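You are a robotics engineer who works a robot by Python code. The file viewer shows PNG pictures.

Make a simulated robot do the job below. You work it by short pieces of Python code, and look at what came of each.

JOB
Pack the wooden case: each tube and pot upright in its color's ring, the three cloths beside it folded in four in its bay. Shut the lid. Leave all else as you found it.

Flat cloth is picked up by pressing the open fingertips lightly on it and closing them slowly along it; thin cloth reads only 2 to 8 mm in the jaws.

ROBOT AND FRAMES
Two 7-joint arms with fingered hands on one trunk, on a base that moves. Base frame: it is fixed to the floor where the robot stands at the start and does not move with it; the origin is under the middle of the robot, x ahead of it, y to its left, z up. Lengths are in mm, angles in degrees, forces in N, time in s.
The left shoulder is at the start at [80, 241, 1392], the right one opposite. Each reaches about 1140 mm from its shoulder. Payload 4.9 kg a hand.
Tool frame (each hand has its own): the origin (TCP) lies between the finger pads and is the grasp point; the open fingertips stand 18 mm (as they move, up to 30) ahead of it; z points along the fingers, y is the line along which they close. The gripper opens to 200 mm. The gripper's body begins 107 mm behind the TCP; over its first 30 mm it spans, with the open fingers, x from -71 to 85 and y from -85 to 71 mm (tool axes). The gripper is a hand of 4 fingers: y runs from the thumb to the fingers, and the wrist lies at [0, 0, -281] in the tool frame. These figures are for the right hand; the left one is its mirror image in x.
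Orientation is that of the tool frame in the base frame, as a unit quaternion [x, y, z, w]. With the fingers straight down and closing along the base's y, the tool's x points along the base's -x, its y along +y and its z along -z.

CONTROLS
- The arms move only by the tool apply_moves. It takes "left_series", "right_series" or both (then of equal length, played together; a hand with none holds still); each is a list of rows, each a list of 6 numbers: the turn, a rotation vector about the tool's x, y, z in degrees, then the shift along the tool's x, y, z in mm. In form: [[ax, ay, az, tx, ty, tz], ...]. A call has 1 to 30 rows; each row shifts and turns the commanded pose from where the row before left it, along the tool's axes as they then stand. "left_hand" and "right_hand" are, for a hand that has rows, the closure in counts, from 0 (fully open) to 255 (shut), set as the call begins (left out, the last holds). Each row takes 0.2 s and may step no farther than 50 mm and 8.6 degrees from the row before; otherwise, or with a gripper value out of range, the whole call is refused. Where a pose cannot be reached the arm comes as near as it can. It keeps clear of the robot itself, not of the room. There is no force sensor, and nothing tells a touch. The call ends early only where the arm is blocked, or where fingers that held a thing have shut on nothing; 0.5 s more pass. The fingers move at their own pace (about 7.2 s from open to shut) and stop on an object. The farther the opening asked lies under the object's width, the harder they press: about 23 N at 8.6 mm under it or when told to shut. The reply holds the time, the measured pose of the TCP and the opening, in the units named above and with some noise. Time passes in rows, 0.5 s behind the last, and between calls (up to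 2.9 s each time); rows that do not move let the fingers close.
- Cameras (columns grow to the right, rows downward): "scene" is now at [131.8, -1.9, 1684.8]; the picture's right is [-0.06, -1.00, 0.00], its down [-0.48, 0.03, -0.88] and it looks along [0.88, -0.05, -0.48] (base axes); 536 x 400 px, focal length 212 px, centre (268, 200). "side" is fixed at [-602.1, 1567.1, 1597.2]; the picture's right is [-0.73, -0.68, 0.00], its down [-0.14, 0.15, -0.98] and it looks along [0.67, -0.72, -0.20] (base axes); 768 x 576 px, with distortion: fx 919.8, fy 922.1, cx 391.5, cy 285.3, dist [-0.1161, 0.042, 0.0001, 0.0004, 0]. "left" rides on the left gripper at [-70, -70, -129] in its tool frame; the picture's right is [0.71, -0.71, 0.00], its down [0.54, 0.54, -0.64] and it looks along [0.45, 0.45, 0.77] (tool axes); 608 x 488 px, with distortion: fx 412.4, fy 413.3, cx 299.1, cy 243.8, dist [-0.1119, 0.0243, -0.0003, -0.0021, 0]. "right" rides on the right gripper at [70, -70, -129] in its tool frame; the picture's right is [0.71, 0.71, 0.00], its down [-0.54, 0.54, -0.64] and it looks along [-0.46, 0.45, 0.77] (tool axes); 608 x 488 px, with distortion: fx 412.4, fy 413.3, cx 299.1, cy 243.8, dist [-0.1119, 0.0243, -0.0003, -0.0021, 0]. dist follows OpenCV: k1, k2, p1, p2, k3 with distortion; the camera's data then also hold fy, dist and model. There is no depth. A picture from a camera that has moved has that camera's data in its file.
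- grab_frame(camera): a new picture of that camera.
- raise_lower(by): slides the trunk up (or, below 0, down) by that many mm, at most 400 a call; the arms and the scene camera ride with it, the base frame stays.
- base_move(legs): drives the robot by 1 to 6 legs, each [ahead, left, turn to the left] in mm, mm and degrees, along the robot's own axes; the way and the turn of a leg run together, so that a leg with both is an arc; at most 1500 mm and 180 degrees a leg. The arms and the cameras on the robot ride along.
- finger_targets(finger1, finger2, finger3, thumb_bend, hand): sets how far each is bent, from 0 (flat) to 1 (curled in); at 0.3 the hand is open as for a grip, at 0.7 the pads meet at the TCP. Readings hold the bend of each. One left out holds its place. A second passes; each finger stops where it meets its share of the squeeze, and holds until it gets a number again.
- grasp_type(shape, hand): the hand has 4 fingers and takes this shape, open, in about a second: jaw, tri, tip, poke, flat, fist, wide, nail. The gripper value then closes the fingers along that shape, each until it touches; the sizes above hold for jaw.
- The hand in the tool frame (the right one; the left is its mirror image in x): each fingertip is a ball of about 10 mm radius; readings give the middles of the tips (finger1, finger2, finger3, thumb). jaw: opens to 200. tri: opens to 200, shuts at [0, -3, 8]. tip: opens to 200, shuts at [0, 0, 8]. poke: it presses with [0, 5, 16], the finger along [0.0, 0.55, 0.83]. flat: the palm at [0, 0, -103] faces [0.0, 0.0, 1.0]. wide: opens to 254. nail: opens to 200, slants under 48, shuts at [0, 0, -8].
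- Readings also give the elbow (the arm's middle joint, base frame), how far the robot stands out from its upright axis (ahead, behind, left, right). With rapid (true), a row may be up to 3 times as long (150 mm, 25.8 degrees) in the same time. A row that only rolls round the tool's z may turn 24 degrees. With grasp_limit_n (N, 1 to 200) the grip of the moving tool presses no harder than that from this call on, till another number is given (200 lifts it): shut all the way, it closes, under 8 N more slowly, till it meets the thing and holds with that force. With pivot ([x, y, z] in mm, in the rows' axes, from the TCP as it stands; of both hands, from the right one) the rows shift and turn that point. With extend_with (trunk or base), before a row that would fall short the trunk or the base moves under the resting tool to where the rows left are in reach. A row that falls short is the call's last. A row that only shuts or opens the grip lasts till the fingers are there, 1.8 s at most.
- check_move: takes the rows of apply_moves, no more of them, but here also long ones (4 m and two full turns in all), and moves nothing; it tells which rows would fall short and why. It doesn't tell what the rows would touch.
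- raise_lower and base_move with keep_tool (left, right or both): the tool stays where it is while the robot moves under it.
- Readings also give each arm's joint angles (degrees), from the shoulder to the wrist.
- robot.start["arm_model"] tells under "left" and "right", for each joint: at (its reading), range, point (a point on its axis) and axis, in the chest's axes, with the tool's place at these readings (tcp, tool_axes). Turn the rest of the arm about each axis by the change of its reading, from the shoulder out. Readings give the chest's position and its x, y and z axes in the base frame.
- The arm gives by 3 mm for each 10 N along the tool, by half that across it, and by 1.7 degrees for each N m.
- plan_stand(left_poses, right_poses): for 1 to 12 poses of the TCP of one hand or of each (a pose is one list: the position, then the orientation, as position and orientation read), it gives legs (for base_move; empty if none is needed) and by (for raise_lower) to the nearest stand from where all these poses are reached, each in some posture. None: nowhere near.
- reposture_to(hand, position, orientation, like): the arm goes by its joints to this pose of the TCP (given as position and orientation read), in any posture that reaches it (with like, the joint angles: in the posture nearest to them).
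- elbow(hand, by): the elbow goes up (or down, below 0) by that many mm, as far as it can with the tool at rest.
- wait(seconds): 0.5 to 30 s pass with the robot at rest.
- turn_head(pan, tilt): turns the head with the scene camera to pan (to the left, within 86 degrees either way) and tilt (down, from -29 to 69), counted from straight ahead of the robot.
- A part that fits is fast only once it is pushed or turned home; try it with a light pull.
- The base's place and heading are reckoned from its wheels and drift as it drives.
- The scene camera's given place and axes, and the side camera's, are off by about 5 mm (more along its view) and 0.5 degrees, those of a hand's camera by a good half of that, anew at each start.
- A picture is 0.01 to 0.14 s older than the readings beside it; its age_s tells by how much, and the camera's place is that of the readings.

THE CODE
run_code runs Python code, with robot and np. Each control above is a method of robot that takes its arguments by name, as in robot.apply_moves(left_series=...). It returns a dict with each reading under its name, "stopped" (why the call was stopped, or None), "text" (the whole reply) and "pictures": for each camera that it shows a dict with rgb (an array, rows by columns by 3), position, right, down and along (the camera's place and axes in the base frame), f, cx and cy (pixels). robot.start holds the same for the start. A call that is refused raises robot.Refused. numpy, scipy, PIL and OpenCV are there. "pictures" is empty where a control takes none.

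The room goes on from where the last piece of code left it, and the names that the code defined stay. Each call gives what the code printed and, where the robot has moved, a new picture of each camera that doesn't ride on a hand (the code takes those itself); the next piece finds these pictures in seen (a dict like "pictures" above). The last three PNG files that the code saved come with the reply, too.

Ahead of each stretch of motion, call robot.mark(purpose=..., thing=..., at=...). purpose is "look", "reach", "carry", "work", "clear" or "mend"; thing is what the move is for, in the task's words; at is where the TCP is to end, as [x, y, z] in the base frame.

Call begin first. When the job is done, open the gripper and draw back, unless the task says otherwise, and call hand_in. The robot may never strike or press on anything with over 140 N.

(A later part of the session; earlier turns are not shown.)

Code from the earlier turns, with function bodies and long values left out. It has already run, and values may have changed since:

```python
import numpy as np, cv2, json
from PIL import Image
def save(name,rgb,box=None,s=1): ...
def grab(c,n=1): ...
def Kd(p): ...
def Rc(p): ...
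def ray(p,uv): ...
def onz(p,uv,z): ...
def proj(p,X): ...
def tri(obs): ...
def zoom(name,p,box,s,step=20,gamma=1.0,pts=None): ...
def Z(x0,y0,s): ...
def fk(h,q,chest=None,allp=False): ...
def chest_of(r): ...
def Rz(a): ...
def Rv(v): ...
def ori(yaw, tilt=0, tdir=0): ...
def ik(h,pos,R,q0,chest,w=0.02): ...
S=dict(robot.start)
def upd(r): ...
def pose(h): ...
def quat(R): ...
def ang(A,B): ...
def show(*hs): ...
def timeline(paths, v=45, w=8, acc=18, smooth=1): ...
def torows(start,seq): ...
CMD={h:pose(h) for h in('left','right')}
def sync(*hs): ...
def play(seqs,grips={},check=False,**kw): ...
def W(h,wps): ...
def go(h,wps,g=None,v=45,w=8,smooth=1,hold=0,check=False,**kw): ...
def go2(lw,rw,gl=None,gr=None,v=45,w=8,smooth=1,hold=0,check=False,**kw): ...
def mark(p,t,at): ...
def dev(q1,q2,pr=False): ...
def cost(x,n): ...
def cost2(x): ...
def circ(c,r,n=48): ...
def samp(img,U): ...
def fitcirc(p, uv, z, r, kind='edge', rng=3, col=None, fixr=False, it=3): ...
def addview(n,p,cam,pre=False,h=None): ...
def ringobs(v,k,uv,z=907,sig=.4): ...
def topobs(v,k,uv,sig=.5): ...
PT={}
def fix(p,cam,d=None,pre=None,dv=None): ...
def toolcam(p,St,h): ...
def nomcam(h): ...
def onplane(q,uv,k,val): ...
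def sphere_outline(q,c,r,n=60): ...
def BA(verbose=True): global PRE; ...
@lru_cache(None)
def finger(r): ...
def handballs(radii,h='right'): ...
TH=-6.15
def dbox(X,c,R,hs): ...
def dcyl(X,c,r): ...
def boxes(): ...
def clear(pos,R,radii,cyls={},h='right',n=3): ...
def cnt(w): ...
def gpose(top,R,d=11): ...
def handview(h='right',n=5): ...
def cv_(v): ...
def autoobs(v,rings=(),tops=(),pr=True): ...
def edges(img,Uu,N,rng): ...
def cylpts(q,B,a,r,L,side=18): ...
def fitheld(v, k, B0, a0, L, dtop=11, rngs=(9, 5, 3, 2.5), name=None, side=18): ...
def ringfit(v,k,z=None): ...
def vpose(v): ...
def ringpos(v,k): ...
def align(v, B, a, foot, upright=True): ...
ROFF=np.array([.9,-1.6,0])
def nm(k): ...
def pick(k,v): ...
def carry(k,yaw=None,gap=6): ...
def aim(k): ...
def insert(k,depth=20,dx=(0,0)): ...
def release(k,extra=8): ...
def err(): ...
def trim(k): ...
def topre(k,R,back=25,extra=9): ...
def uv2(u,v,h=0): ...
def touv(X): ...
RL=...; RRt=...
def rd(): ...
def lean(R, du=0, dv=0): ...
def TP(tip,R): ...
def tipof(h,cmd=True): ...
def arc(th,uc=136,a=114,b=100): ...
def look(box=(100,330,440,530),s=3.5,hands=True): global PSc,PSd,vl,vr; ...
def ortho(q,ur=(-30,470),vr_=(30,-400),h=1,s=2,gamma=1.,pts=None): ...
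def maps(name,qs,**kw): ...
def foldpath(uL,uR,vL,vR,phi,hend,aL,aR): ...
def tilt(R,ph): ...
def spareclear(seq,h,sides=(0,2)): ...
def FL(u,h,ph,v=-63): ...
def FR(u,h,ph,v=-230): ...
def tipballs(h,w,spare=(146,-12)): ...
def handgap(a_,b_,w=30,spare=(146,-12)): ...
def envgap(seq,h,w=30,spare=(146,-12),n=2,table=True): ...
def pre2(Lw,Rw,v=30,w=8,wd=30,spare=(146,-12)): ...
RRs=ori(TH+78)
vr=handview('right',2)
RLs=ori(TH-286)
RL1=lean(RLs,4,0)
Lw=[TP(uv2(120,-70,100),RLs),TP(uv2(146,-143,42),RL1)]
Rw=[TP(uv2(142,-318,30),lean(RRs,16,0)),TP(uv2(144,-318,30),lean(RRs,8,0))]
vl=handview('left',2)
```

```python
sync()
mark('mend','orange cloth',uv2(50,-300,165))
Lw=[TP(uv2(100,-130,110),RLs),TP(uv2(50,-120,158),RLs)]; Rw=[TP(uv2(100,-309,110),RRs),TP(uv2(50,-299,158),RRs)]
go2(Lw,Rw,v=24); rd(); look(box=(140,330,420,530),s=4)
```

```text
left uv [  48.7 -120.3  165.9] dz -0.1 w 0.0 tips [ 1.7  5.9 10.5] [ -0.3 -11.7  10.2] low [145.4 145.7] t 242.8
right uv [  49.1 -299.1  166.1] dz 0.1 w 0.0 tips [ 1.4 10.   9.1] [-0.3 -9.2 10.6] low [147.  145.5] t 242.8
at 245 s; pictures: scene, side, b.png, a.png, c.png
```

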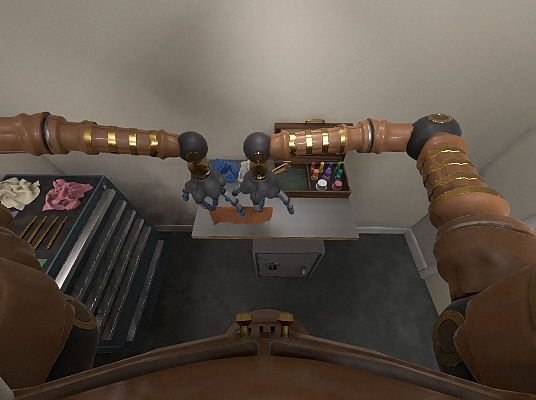

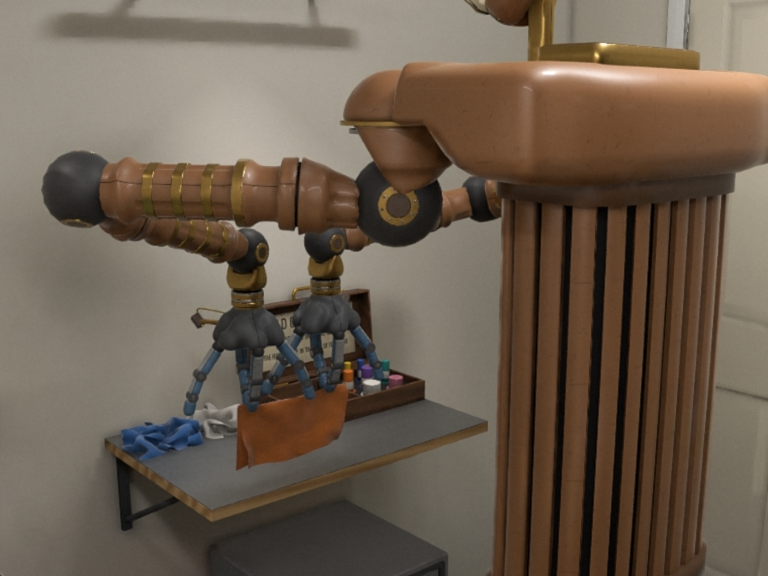

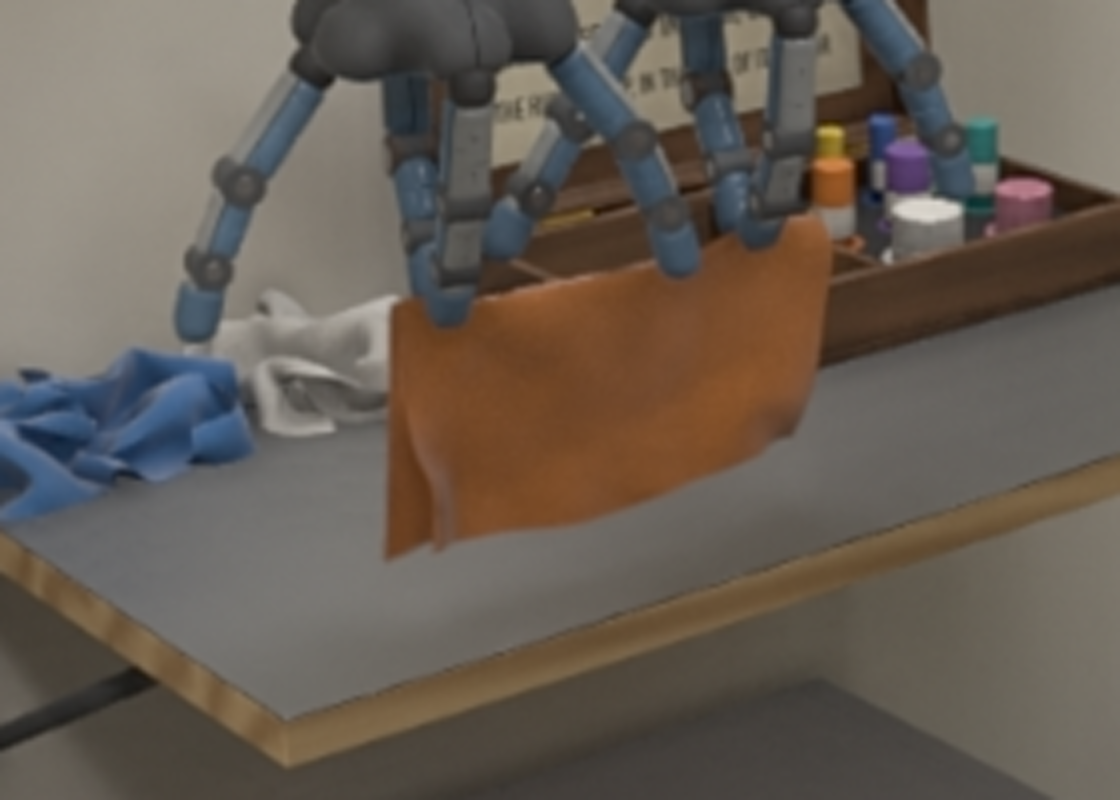

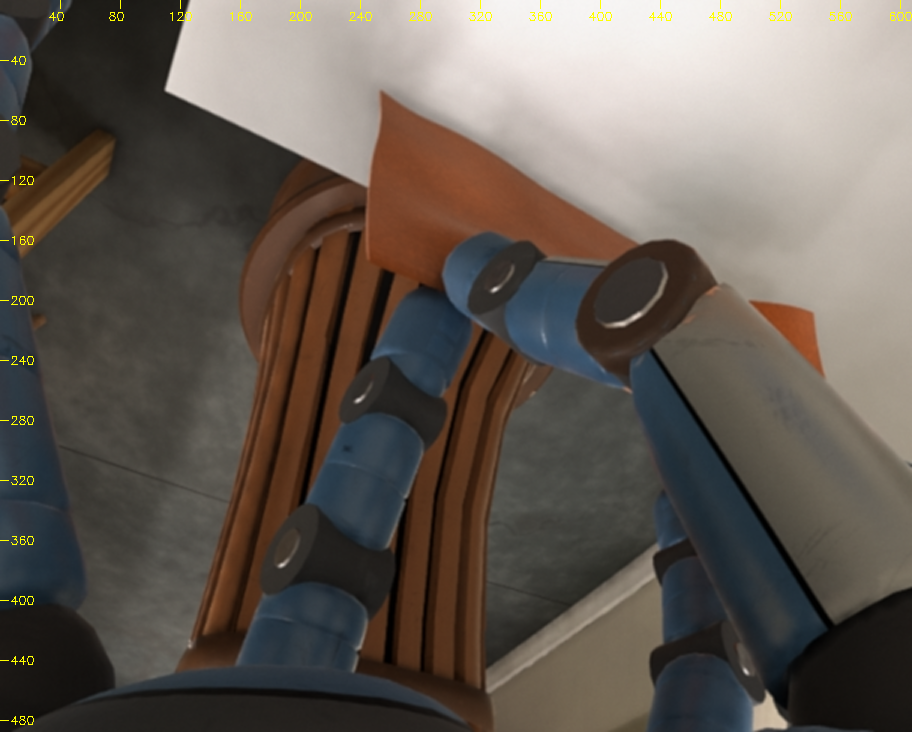

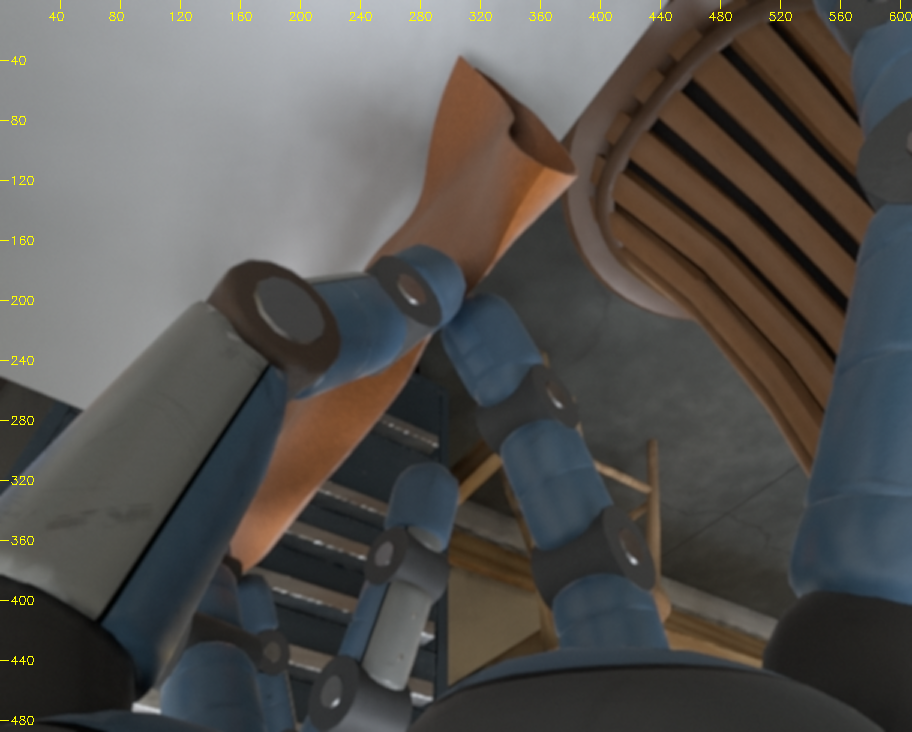

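```python
sync()
def pair(us,hs,ls,vL,vR,RL_,RR_): return [TP(uv2(u,vL,h),lean(RL_,l,0)) for u,h,l in zip(us,hs,ls)],[TP(uv2(u,vR,h),lean(RR_,l,0)) for u,h,l in zip(us,hs,ls)]
Lw,Rw=pair([200,222,200,140,90,55],[158,142,116,74,42,26],[0,-4,-8,-18,-26,-30],-95,-274,RLs,RRs)
if pre2(Lw,Rw,v=[32,20,20,22,20,16],wd=0,spare=(122,5)):
    mark('work','orange cloth',Rw[-1][0]); go2(Lw,Rw,v=[32,20,20,22,20,16]); rd(); look(box=(140,350,420,530),s=4)
    maps('b.png',[cv_(vl),cv_(vr),PSc],ur=(-10,230),vr_=(-30,-370),s=1.5,h=3)
```

```text
hands 20.3 L [('shelf', 1.3), ('wall', 141.4)] R [('shelf', 5.4), ('front', 59.1)]
18 ['every row is in reach']
left uv [ 51.9 -95.6  33.3] dz 0.4 w 0.0 tips [ 1.7  5.9 10.5] [ -0.8 -12.4  10.9] low [11.1 19.9] t 251.7
right uv [  51.2 -273.9   32.8] dz -0.1 w 0.0 tips [ 1.4 10.   9.1] [-0.3 -9.2 10.6] low [ 9.9 18.2] t 251.7
at 254 s; pictures: scene, side, a.png, c.png, b.png
```

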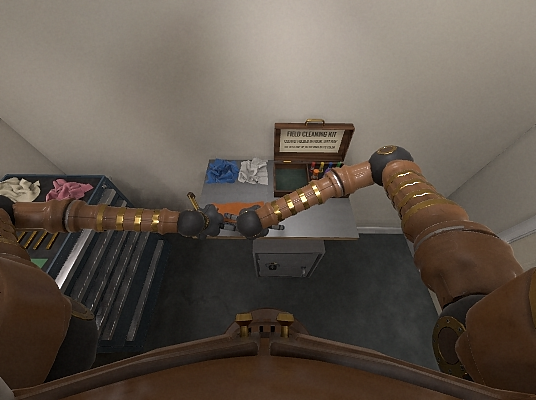

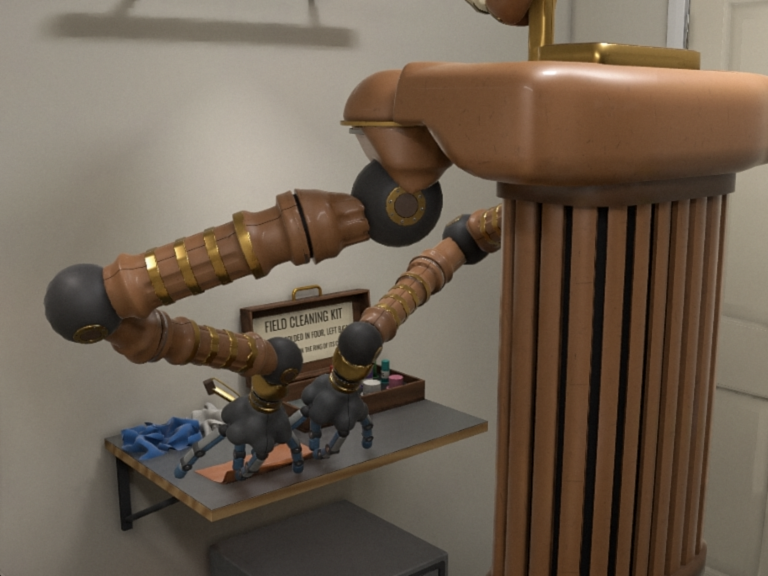

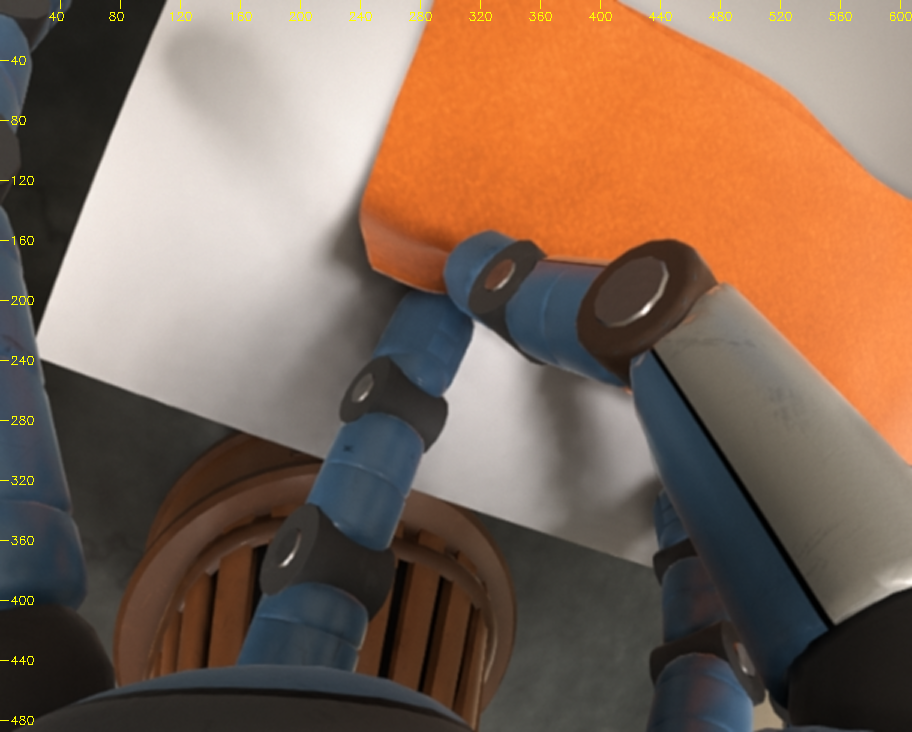

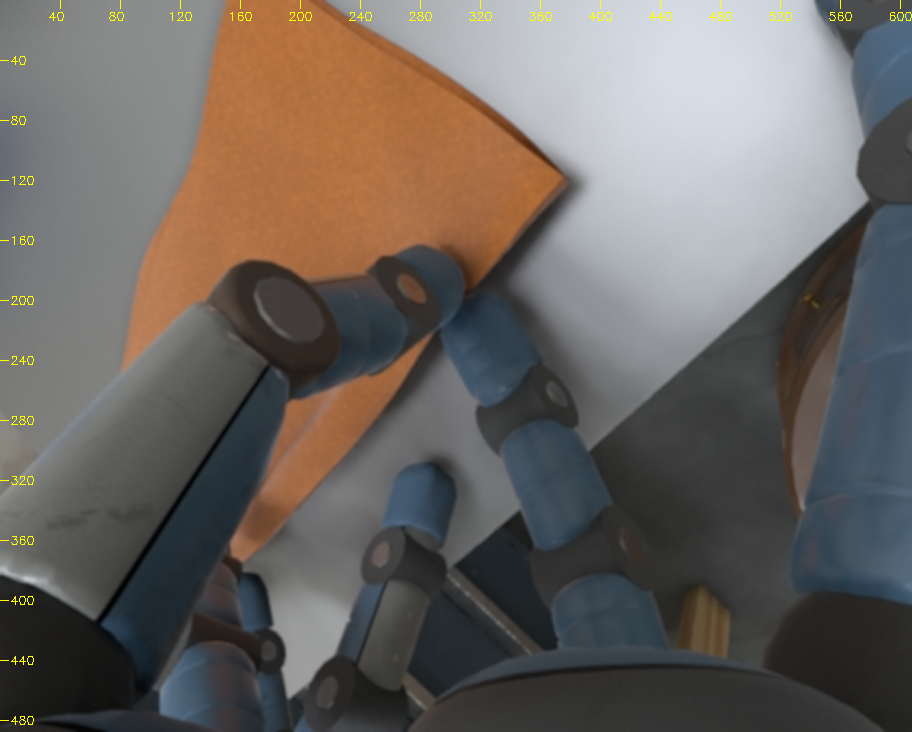

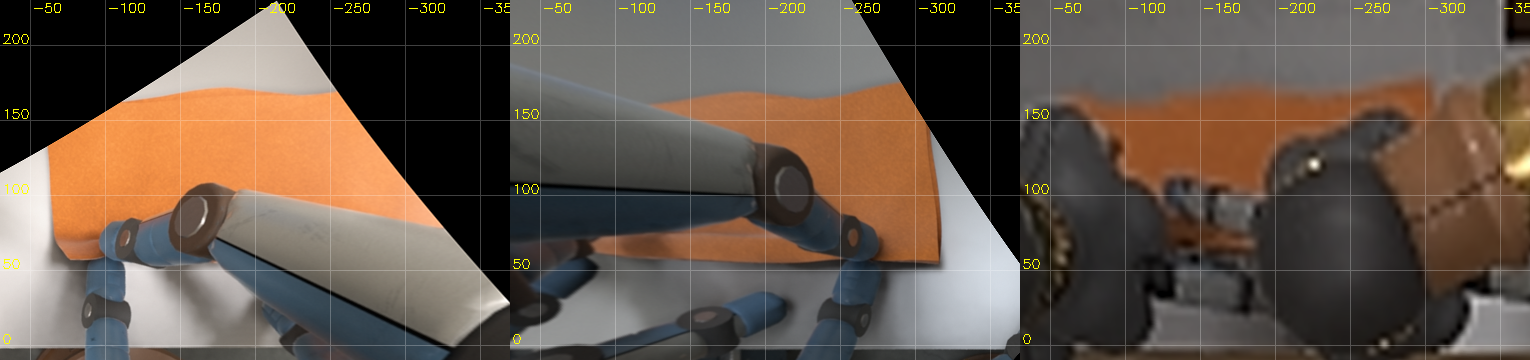

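```python
mark('clear','orange cloth',uv2(30,-274,90))
Lw,Rw=pair([50,36],[28,31],[-30,-30],-95,-274,RLs,RRs)
go2(Lw,Rw,gl=cnt(26),gr=cnt(26),v=5); rd()
Lw=[TP(uv2(30,-90,70),lean(RLs,-15,0)),TP(uv2(40,60,130),RLs),TP(uv2(70,110,150),ori(TH-230)),TP(uv2(110,90,150),RL)]
Rw=[TP(uv2(30,-274,70),lean(RRs,-15,0)),TP(uv2(60,-260,100),RRs),TP(uv2(90,-220,95),ori(TH+25)),TP(uv2(110,-188,60),RRt)]
if pre2(Lw,Rw,v=35,wd=40):
    mark('reach','orange cloth',uv2(110,-188,20)); go2(Lw,Rw,v=35,gr=cnt(48),hold=1); rd(); look(box=(140,350,420,530),s=4)
    maps('a.png',[cv_(vl),cv_(vr),PSc],ur=(-10,230),vr_=(-30,-370),s=1.5,h=3)
```

```text
left uv [ 32.4 -95.3  37.9] dz -0.0 w 27.3 tips [ 0.1 22.8  8. ] [  0.2 -22.8   7.3] low [10.  32.6] t 255.4
right uv [  32.  -274.5   37.9] dz -0.0 w 26.2 tips [-0.3 23.3  8.4] [  0.5 -21.8   7.7] low [ 9.2 31.9] t 255.4
hands 6.1 L [('shelf', 19.6), ('wall', 194.7)] R [('shelf', 19.3), ('front', 127.4)]
21 ['every row is in reach']
at 255 s; pictures: scene, side
```

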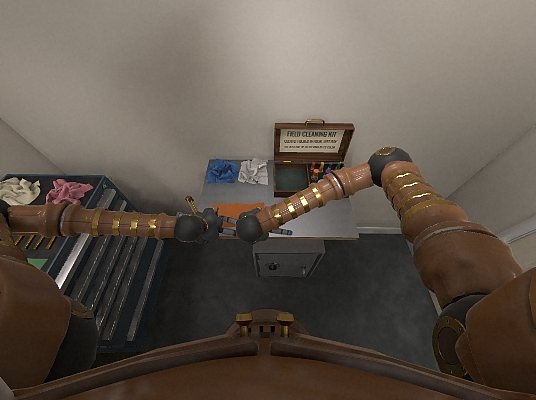

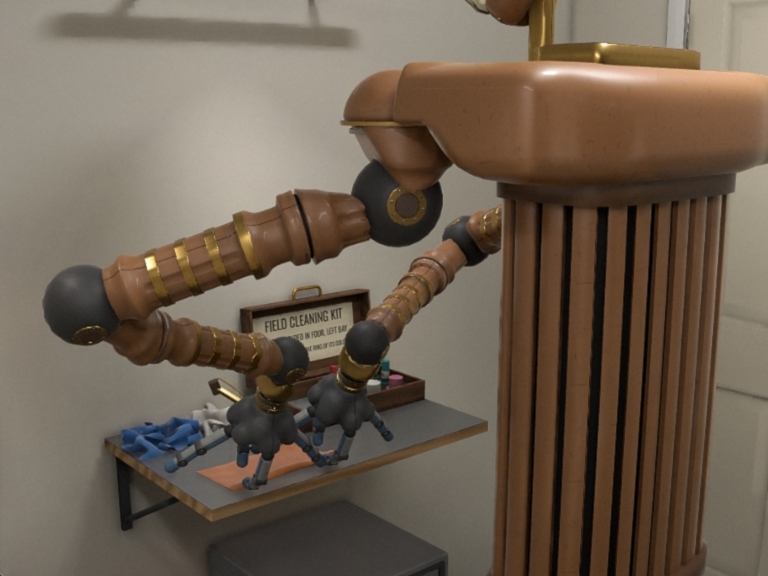

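```python
Lw[0]=TP(uv2(28,-55,72),lean(RLs,-15,0))
pre2(Lw,Rw,v=35,wd=28)
mark('reach','orange cloth',uv2(110,-188,20))
a_,b_=timeline([W('left',Lw),W('right',Rw)],35,8)
play({'left':a_[:5],'right':b_[:5]}); play({'left':a_[5:]+a_[-1:],'right':b_[5:]+b_[-1:]},{'right':cnt(48)}); rd(); look(box=(140,350,420,530),s=4)
maps('a.png',[cv_(vl),cv_(vr),PSc],ur=(-10,230),vr_=(-30,-370),s=1.5,h=3)
```

```text
hands 13.6 L [('shelf', 22.7), ('wall', 194.7)] R [('shelf', 22.0), ('front', 132.4)]
20 ['every row is in reach']
left uv [110.5  88.9 158.5] dz 0.5 w 27.3 tips [ 0.1 22.8  8. ] [  0.2 -22.8   7.3] low [140.5 141.2] t 260.4
right uv [ 109.7 -188.1   67.5] dz -0.5 w 48.6 tips [ 0.3 34.2  7.9] [  0.3 -34.1   8.1] low [49.7 49.3] t 260.4
at 260 s; pictures: scene, side, b.png, c.png, a.png
```

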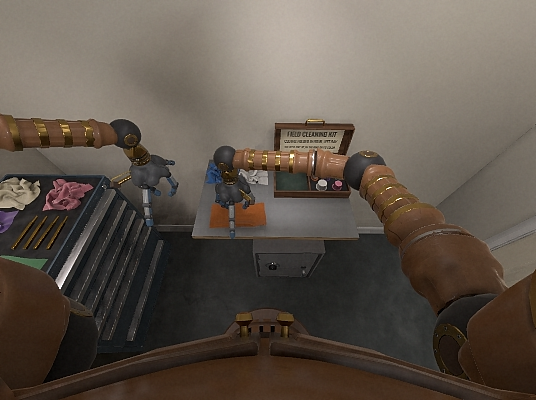

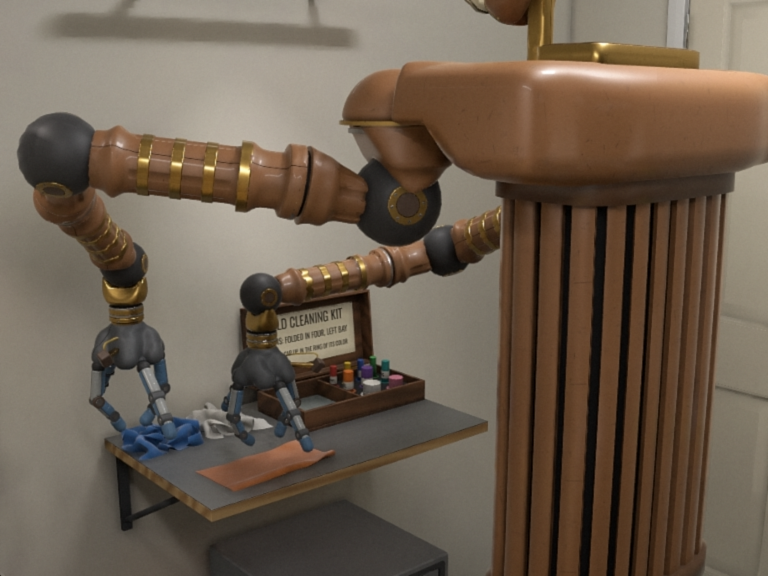

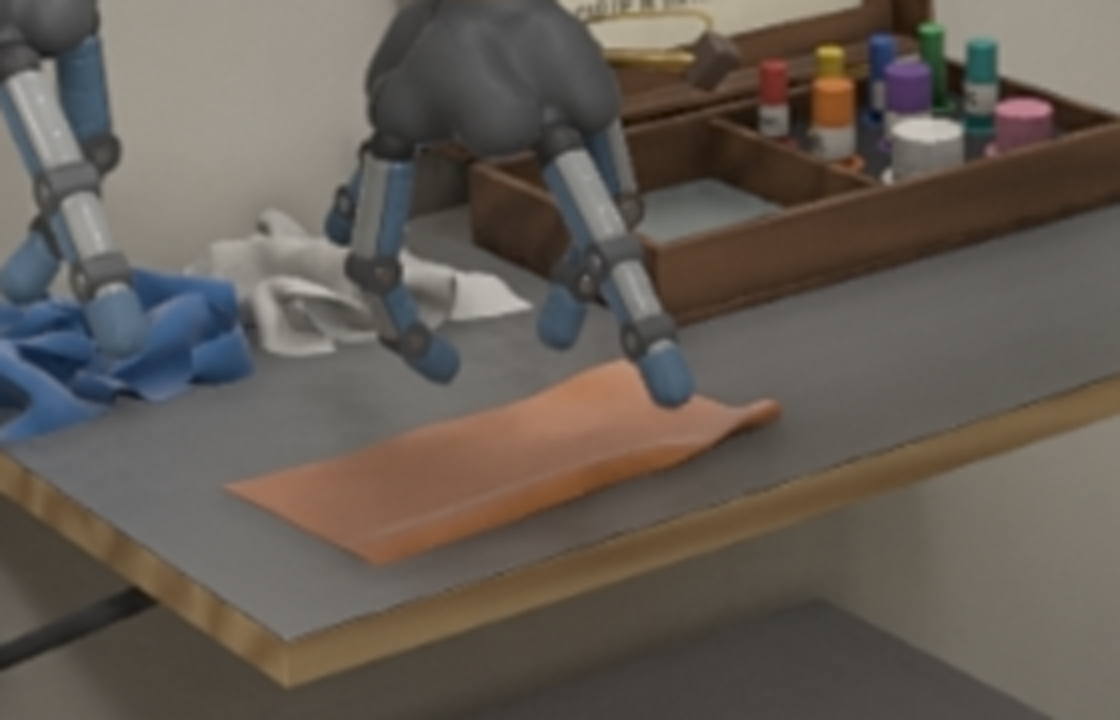

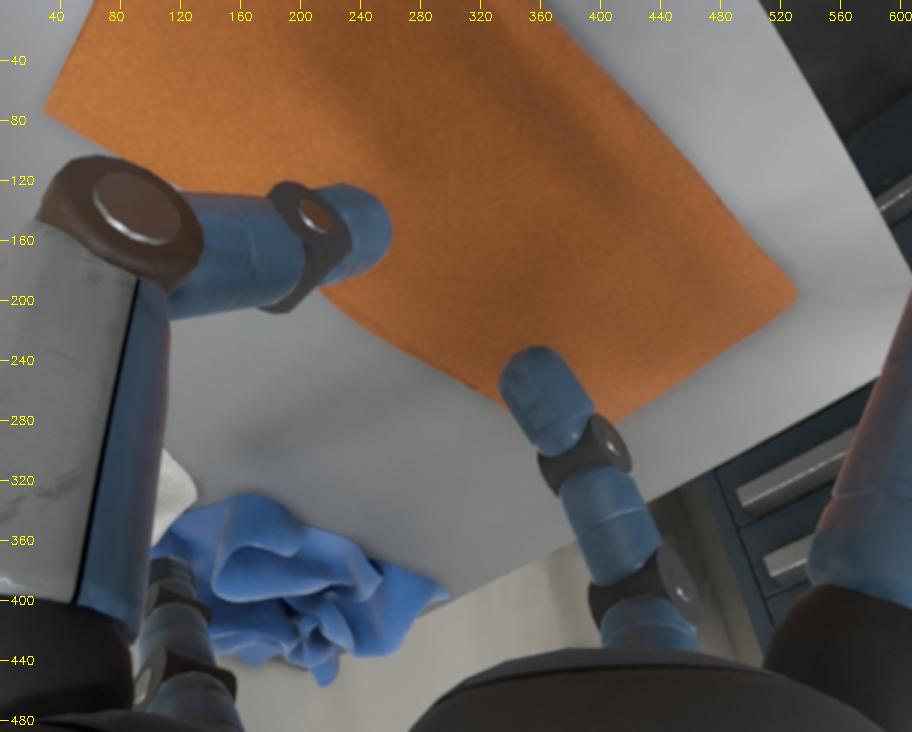

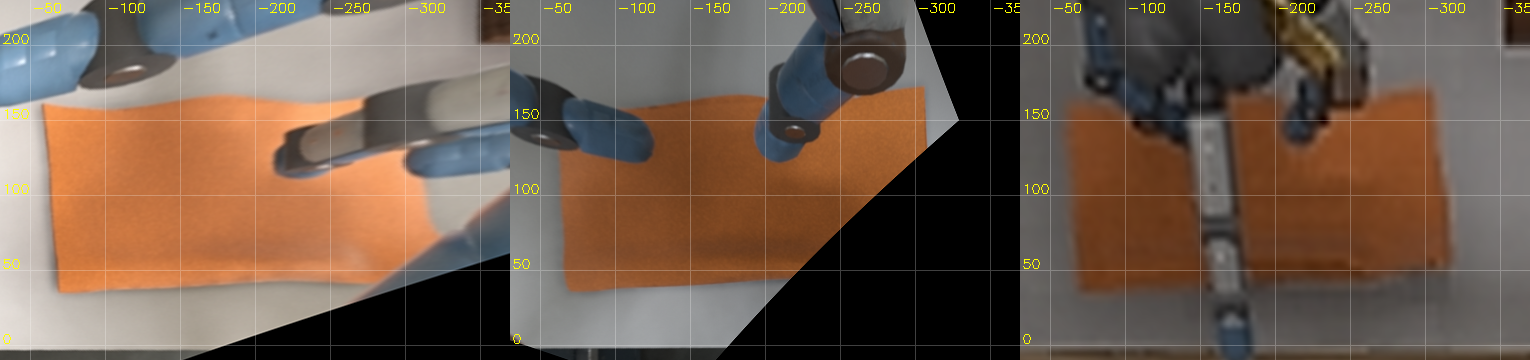

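```python
sync(); Rm=ori(TH+4)
mark('work','orange cloth',uv2(103,-187,18))
go('right',[TP(uv2(103,-187,24),Rm),TP(uv2(103,-187,10),Rm)],v=[15,5]); rd()
play({'right':[CMD['right']]*9},{'right':255}); rd()
vr=handview('right',2); zoom('d.png',cv_(vr),(100,30,500,400),2.2,20)
go('right',[TP(uv2(103,-187,35),Rm),TP(uv2(103,-187,70),Rm)],v=12); rd(); look(box=(140,350,420,530),s=4); zoom('a.png',cv_(vl),(60,80,400,380),3,20,1.3)
```

```text
left uv [110.8  89.2 158.2] dz -0.3 w 27.3 tips [ 0.1 22.8  8. ] [  0.2 -22.8   7.3] low [140.2 140.9] t 262.1
right uv [ 103.  -186.6   18.9] dz 0.9 w 48.9 tips [ 0.3 34.2  7.9] [  0.3 -34.1   8.1] low [0.9 0.9] t 262.1
left uv [110.6  89.1 158.3] dz -0.2 w 27.3 tips [ 0.1 22.8  8. ] [  0.2 -22.8   7.3] low [140.3 141. ] t 266.1
right uv [ 102.8 -186.3   20.6] dz 2.6 w 0.0 tips [-0.4 13.   9.6] [ 0.9 -6.7 10. ] low [1.  0.6] t 266.1
left uv [110.7  89.2 158.3] dz -0.2 w 27.3 tips [ 0.1 22.8  8. ] [  0.2 -22.8   7.3] low [140.3 141. ] t 267.7
right uv [ 103.1 -186.8   78.5] dz 0.5 w 0.0 tips [-0.4 13.   9.6] [ 0.9 -6.7 10. ] low [58.9 58.5] t 267.7
at 268 s; pictures: scene, side, b.png, c.png, a.png
```

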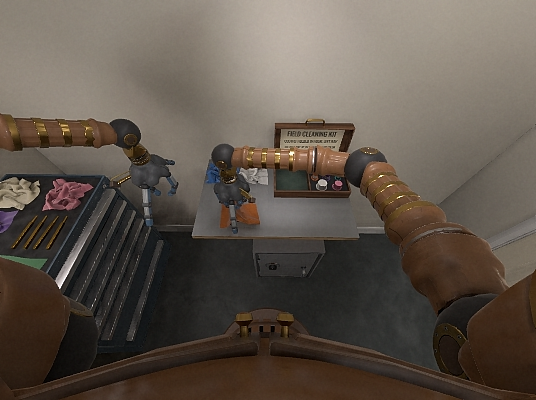

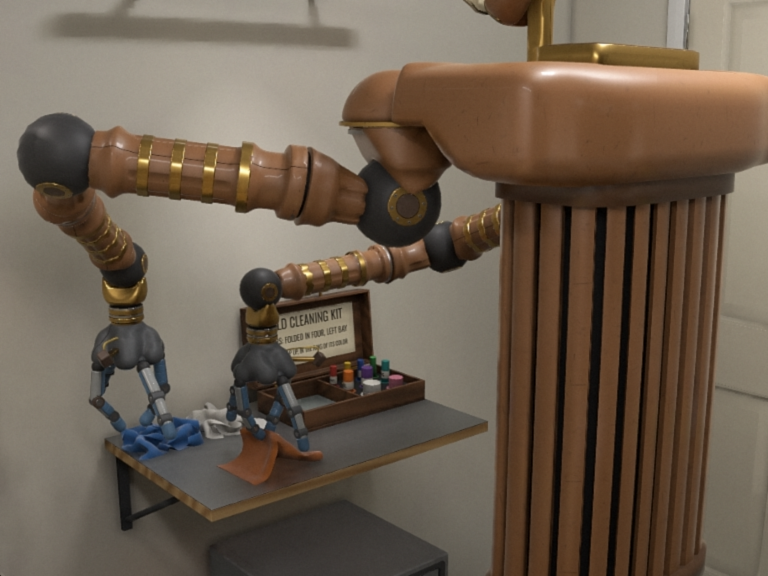

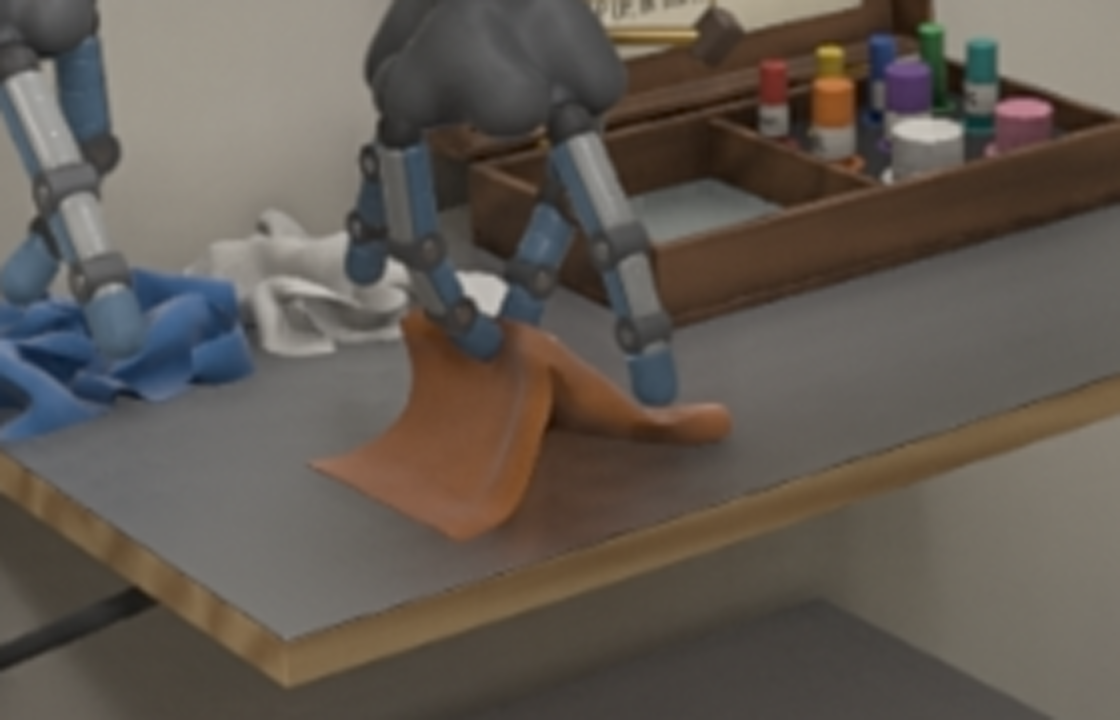

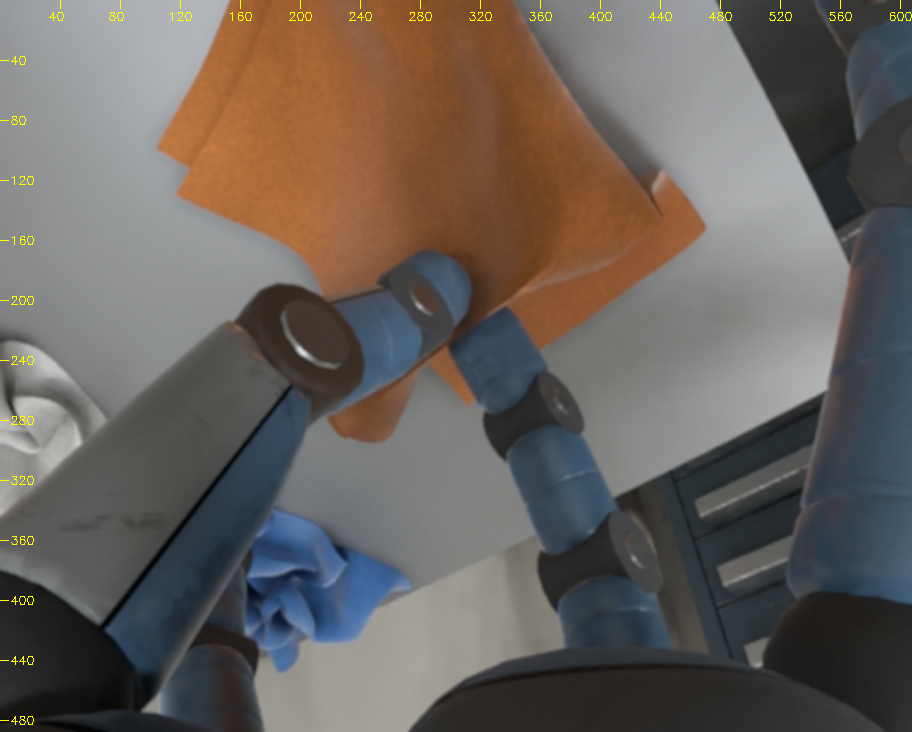

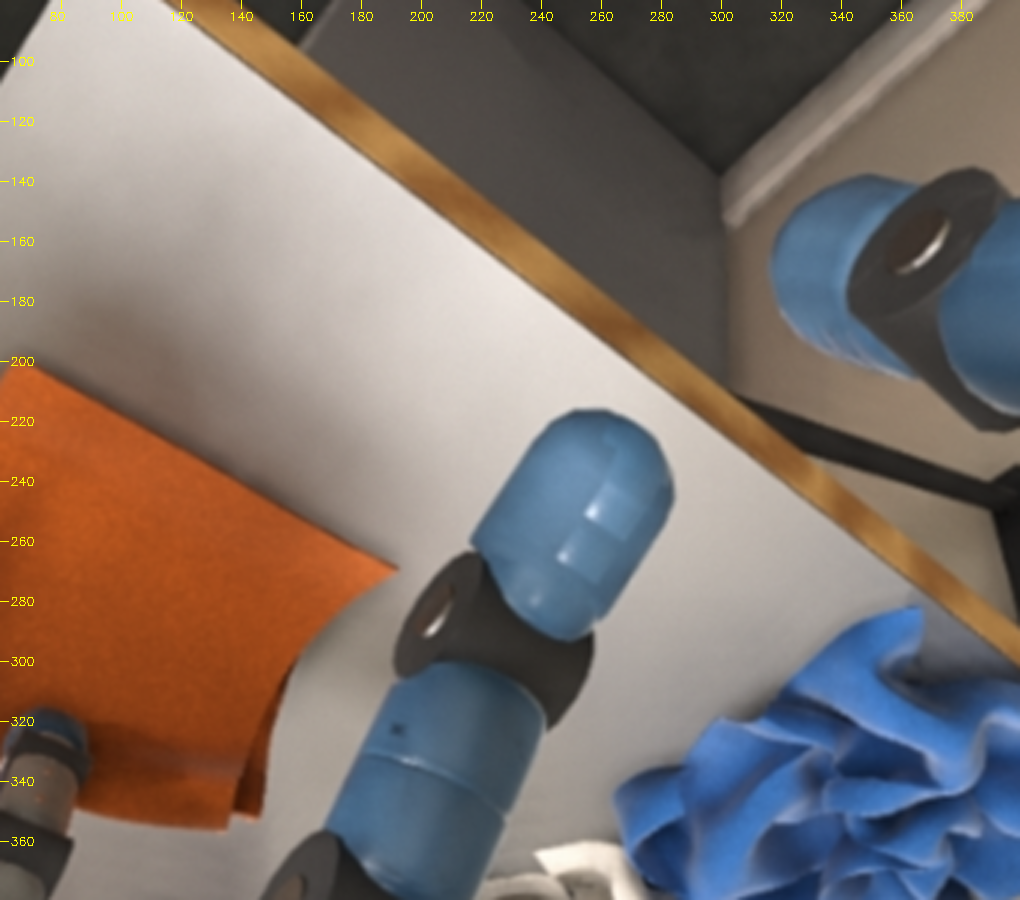

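```python
def pre1(h,wps,v=30,w=8,wd=0,spare=(122,4)):
    s=timeline([W(h,wps)],v,w)[0]; o='left' if h=='right' else 'right'; oth=[CMD[o]]*len(s)
    g=handgap(oth,s,wd,spare) if h=='right' else handgap(s,oth,wd,spare); e=envgap(s,h,wd,spare,3)
    t=robot.check_move(**{h+'_series':torows(CMD[h],s)[:30]})['text']; print(len(s),'hands',g,e,[l for l in t.split('\n') if 'fingertips' not in l]); return g>8 and 'every row' in t,e[0][1]
sync(); Rb=ori(TH-90)
wp=[TP(uv2(103,-187,140),Rm),TP(uv2(130,-250,185),ori(TH-20)),TP(uv2(260,-420,195),tilt(Rb,10)),TP(uv2(310,-438,190),tilt(Rb,18))]
ok,e=pre1('right',wp,v=[20,28,30,20],w=7)
if ok and e>10:
    mark('carry','orange cloth',uv2(245,-440,60)); go('right',wp,v=[20,28,30,20],w=7,hold=2); rd(); look(box=(220,270,440,450),s=5); zoom('a.png',PSc,(220,110,380,230),6,20)
```

```text
21 hands 134.7 [('lidtop', 67.8), ('shelf', 71.3), ('handle', 95.6)] ['every row is in reach']
left uv [110.7  89.1 158.3] dz 0.0 w 27.3 tips [ 0.1 22.8  8. ] [  0.2 -22.8   7.3] low [140.3 141. ] t 272.4
right uv [ 306.7 -438.6  199.1] dz 1.5 w 0.0 tips [ 1.3 13.1  9.9] [ 0.9 -6.7 10. ] low [183.8 177.5] t 272.4
at 274 s; pictures: scene, side, b.png, c.png, a.png
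```

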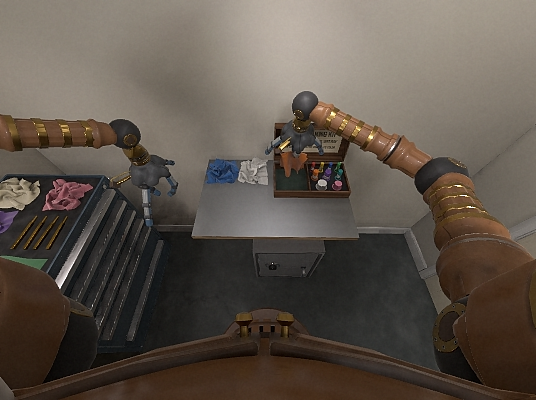

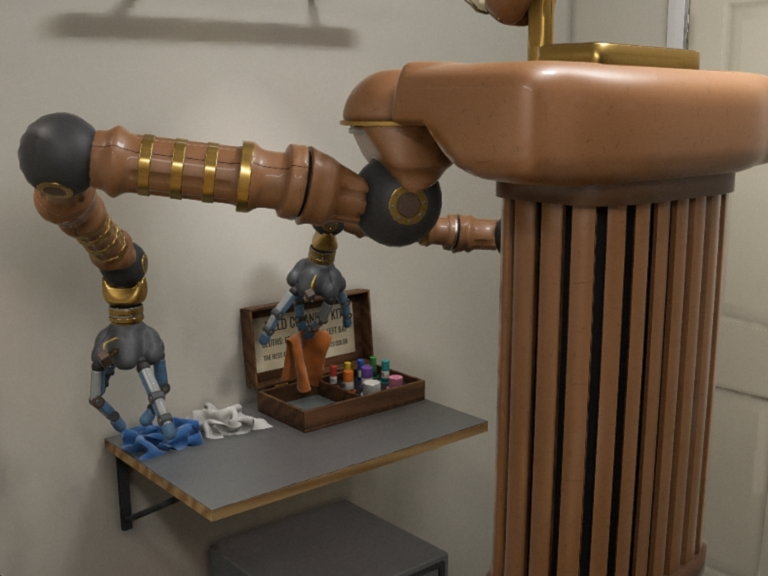

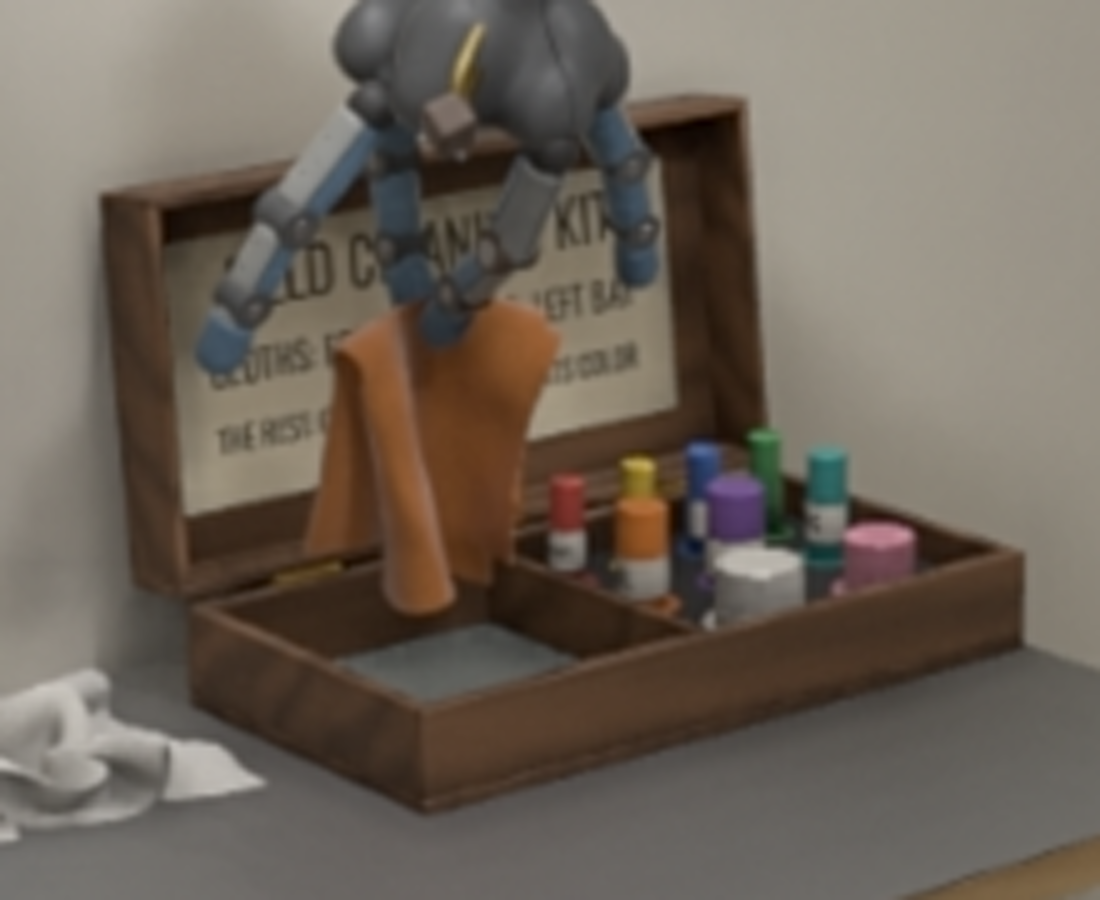

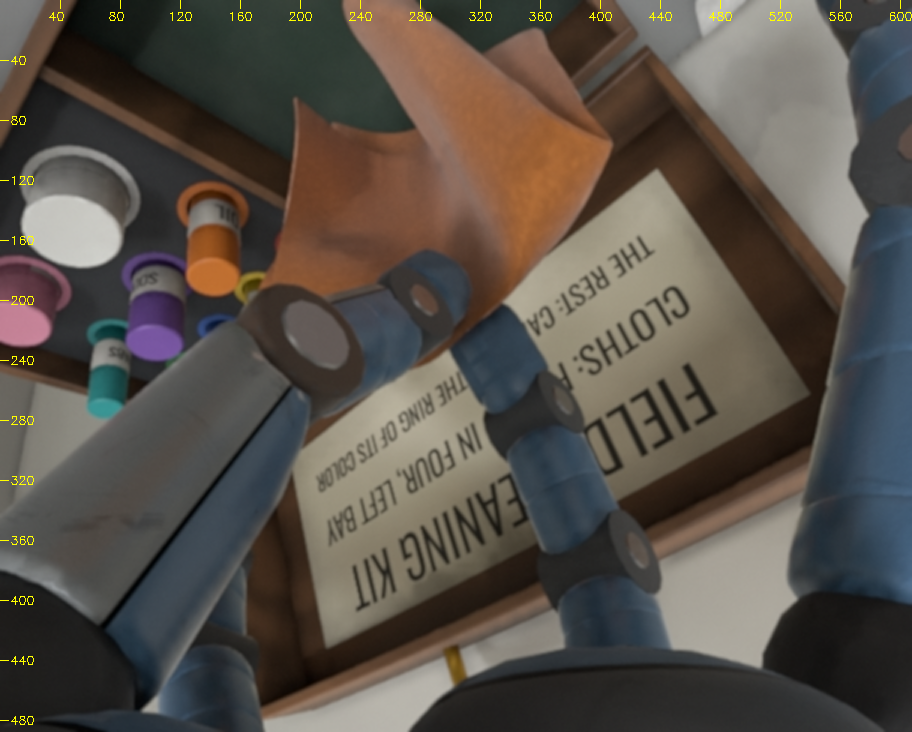

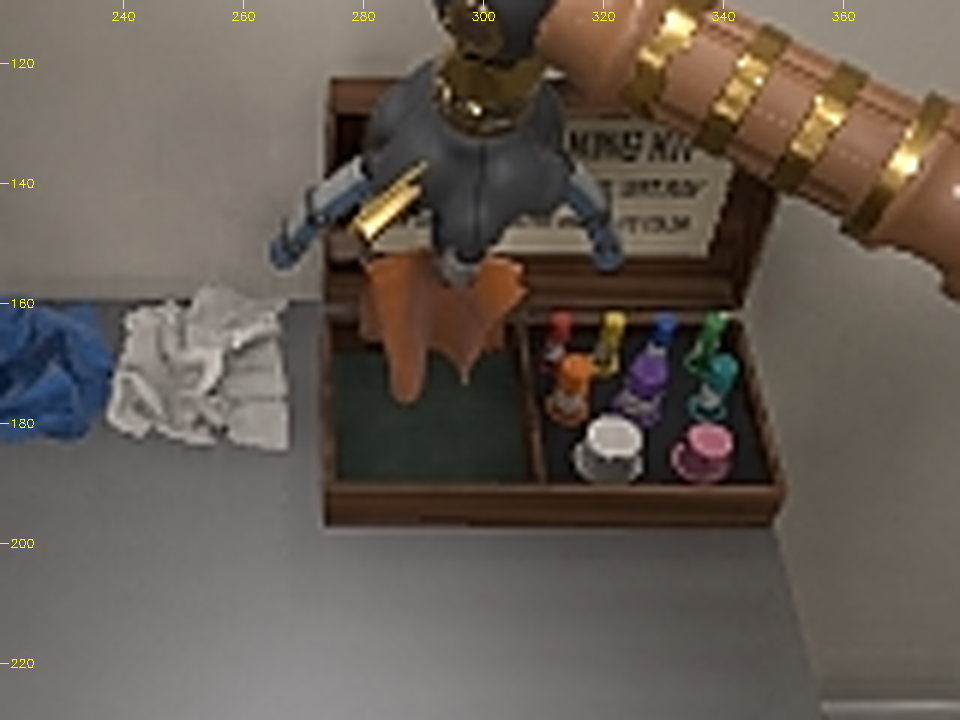

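```python
zs=Z(220,270,5); zc=Z(220,110,6); h15=Z(0,0,1.5); qr=cv_(vr)
for n,o in dict(nearR=[(PSd,zs(490,585)),(qr,h15(296,99)),(PSc,zc(465,385))],nearL=[(PSd,zs(420,610)),(qr,h15(245,0)),(PSc,zc(403,400))],farL=[(PSd,zs(305,553)),(qr,h15(538,30)),(PSc,zc(362,335))],topL=[(PSd,zs(337,352)),(qr,h15(612,145))]).items():
    X,e=tri(o); print(n,touv(X),e)
print('case',touv(onz(qr,h15(635,35),930)),touv(PT['cBL']), touv(onz(qr,h15(212,272),961)),touv(PT['r_orange']+ROFF))
for u,h,t in[(365,170,25),(372,150,30),(360,135,32),(330,110,36),(290,92,38),(262,74,36),(248,66,34),(240,62,30)]:
    print(u,h,t,envgap([TP(uv2(u,-436,h),tilt(Rb,t))],'right',0,(125,3),3))
print(S['right_fingertips'])
```

```text
nearR [ 296.8 -464.2   61.3] [6.5, 6.0, 2.7]
nearL [ 265.2 -418.9   74. ] [21.8, 27.3, 7.3]
farL [ 335.7 -381.9   81.7] [1.9, 0.4, 1.7]
topL [ 307.9 -380.9  184.1] [0.4, 0.4]
case [ 392.3 -353.8   48. ] [ 389.3 -351.3   48.8] [ 305.1 -553.2   79. ] [ 307.2 -555.7   30. ]
365 170 25 [('lidtop', 19.1), ('lidP', 50.6), ('lidL', 51.7)]
372 150 30 [('lidtop', 18.0), ('lidP', 44.1), ('lidL', 45.2)]
360 135 32 [('lidtop', 36.8), ('red', 45.9), ('yellow', 50.0)]
330 110 36 [('orange', 23.4), ('red', 28.8), ('yellow', 36.0)]
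290 92 38 [('orange', 6.7), ('white', 29.7), ('purple', 34.5)]
262 74 36 [('white', 6.5), ('front', 16.8), ('orange', 25.2)]
248 66 34 [('white', -1.4), ('front', 6.2), ('div', 23.4)]
240 62 30 [('white', -4.0), ('front', 2.7), ('div', 21.2)]
[[115.4, -0.2, 6.6], [1.3, 13.1, 9.9], [-116.1, 0.1, 6.2], [0.9, -6.7, 10.0]]
at 274 s; pictures: none, as the robot has not moved
```

```python
import inspect
look(); rd(); show()
print(touv(tipof('right')))
zoom('d.png',PSc,(150,120,400,330),4,20,1.0)
```

```text
left uv [110.7  89.1 158.3] dz 0.0 w 27.3 tips [ 0.1 22.8  8. ] [  0.2 -22.8   7.3] low [140.3 141. ] t 272.4
right uv [ 306.7 -438.6  199.1] dz 1.5 w 0.0 tips [ 1.3 13.1  9.9] [ 0.9 -6.7 10. ] low [183.8 177.5] t 272.4
left [ 791.4  755.1 1040.3] z [0.002, -0.0, -1.0] yaw 173.3 w 27.3 q [64.4, 101.5, -118.1, 110.3, 91.4, -59.7, -47.8] t 272.4
right [ 929.8  209.5 1081.1] z [0.314, -0.036, -0.949] yaw -95.9 w 0.0 q [34.2, 69.0, -82.9, 94.9, 53.7, -88.4, 57.0] t 272.4
[ 310. -438.  190.]
at 274 s; pictures: a.png, c.png, d.png
```

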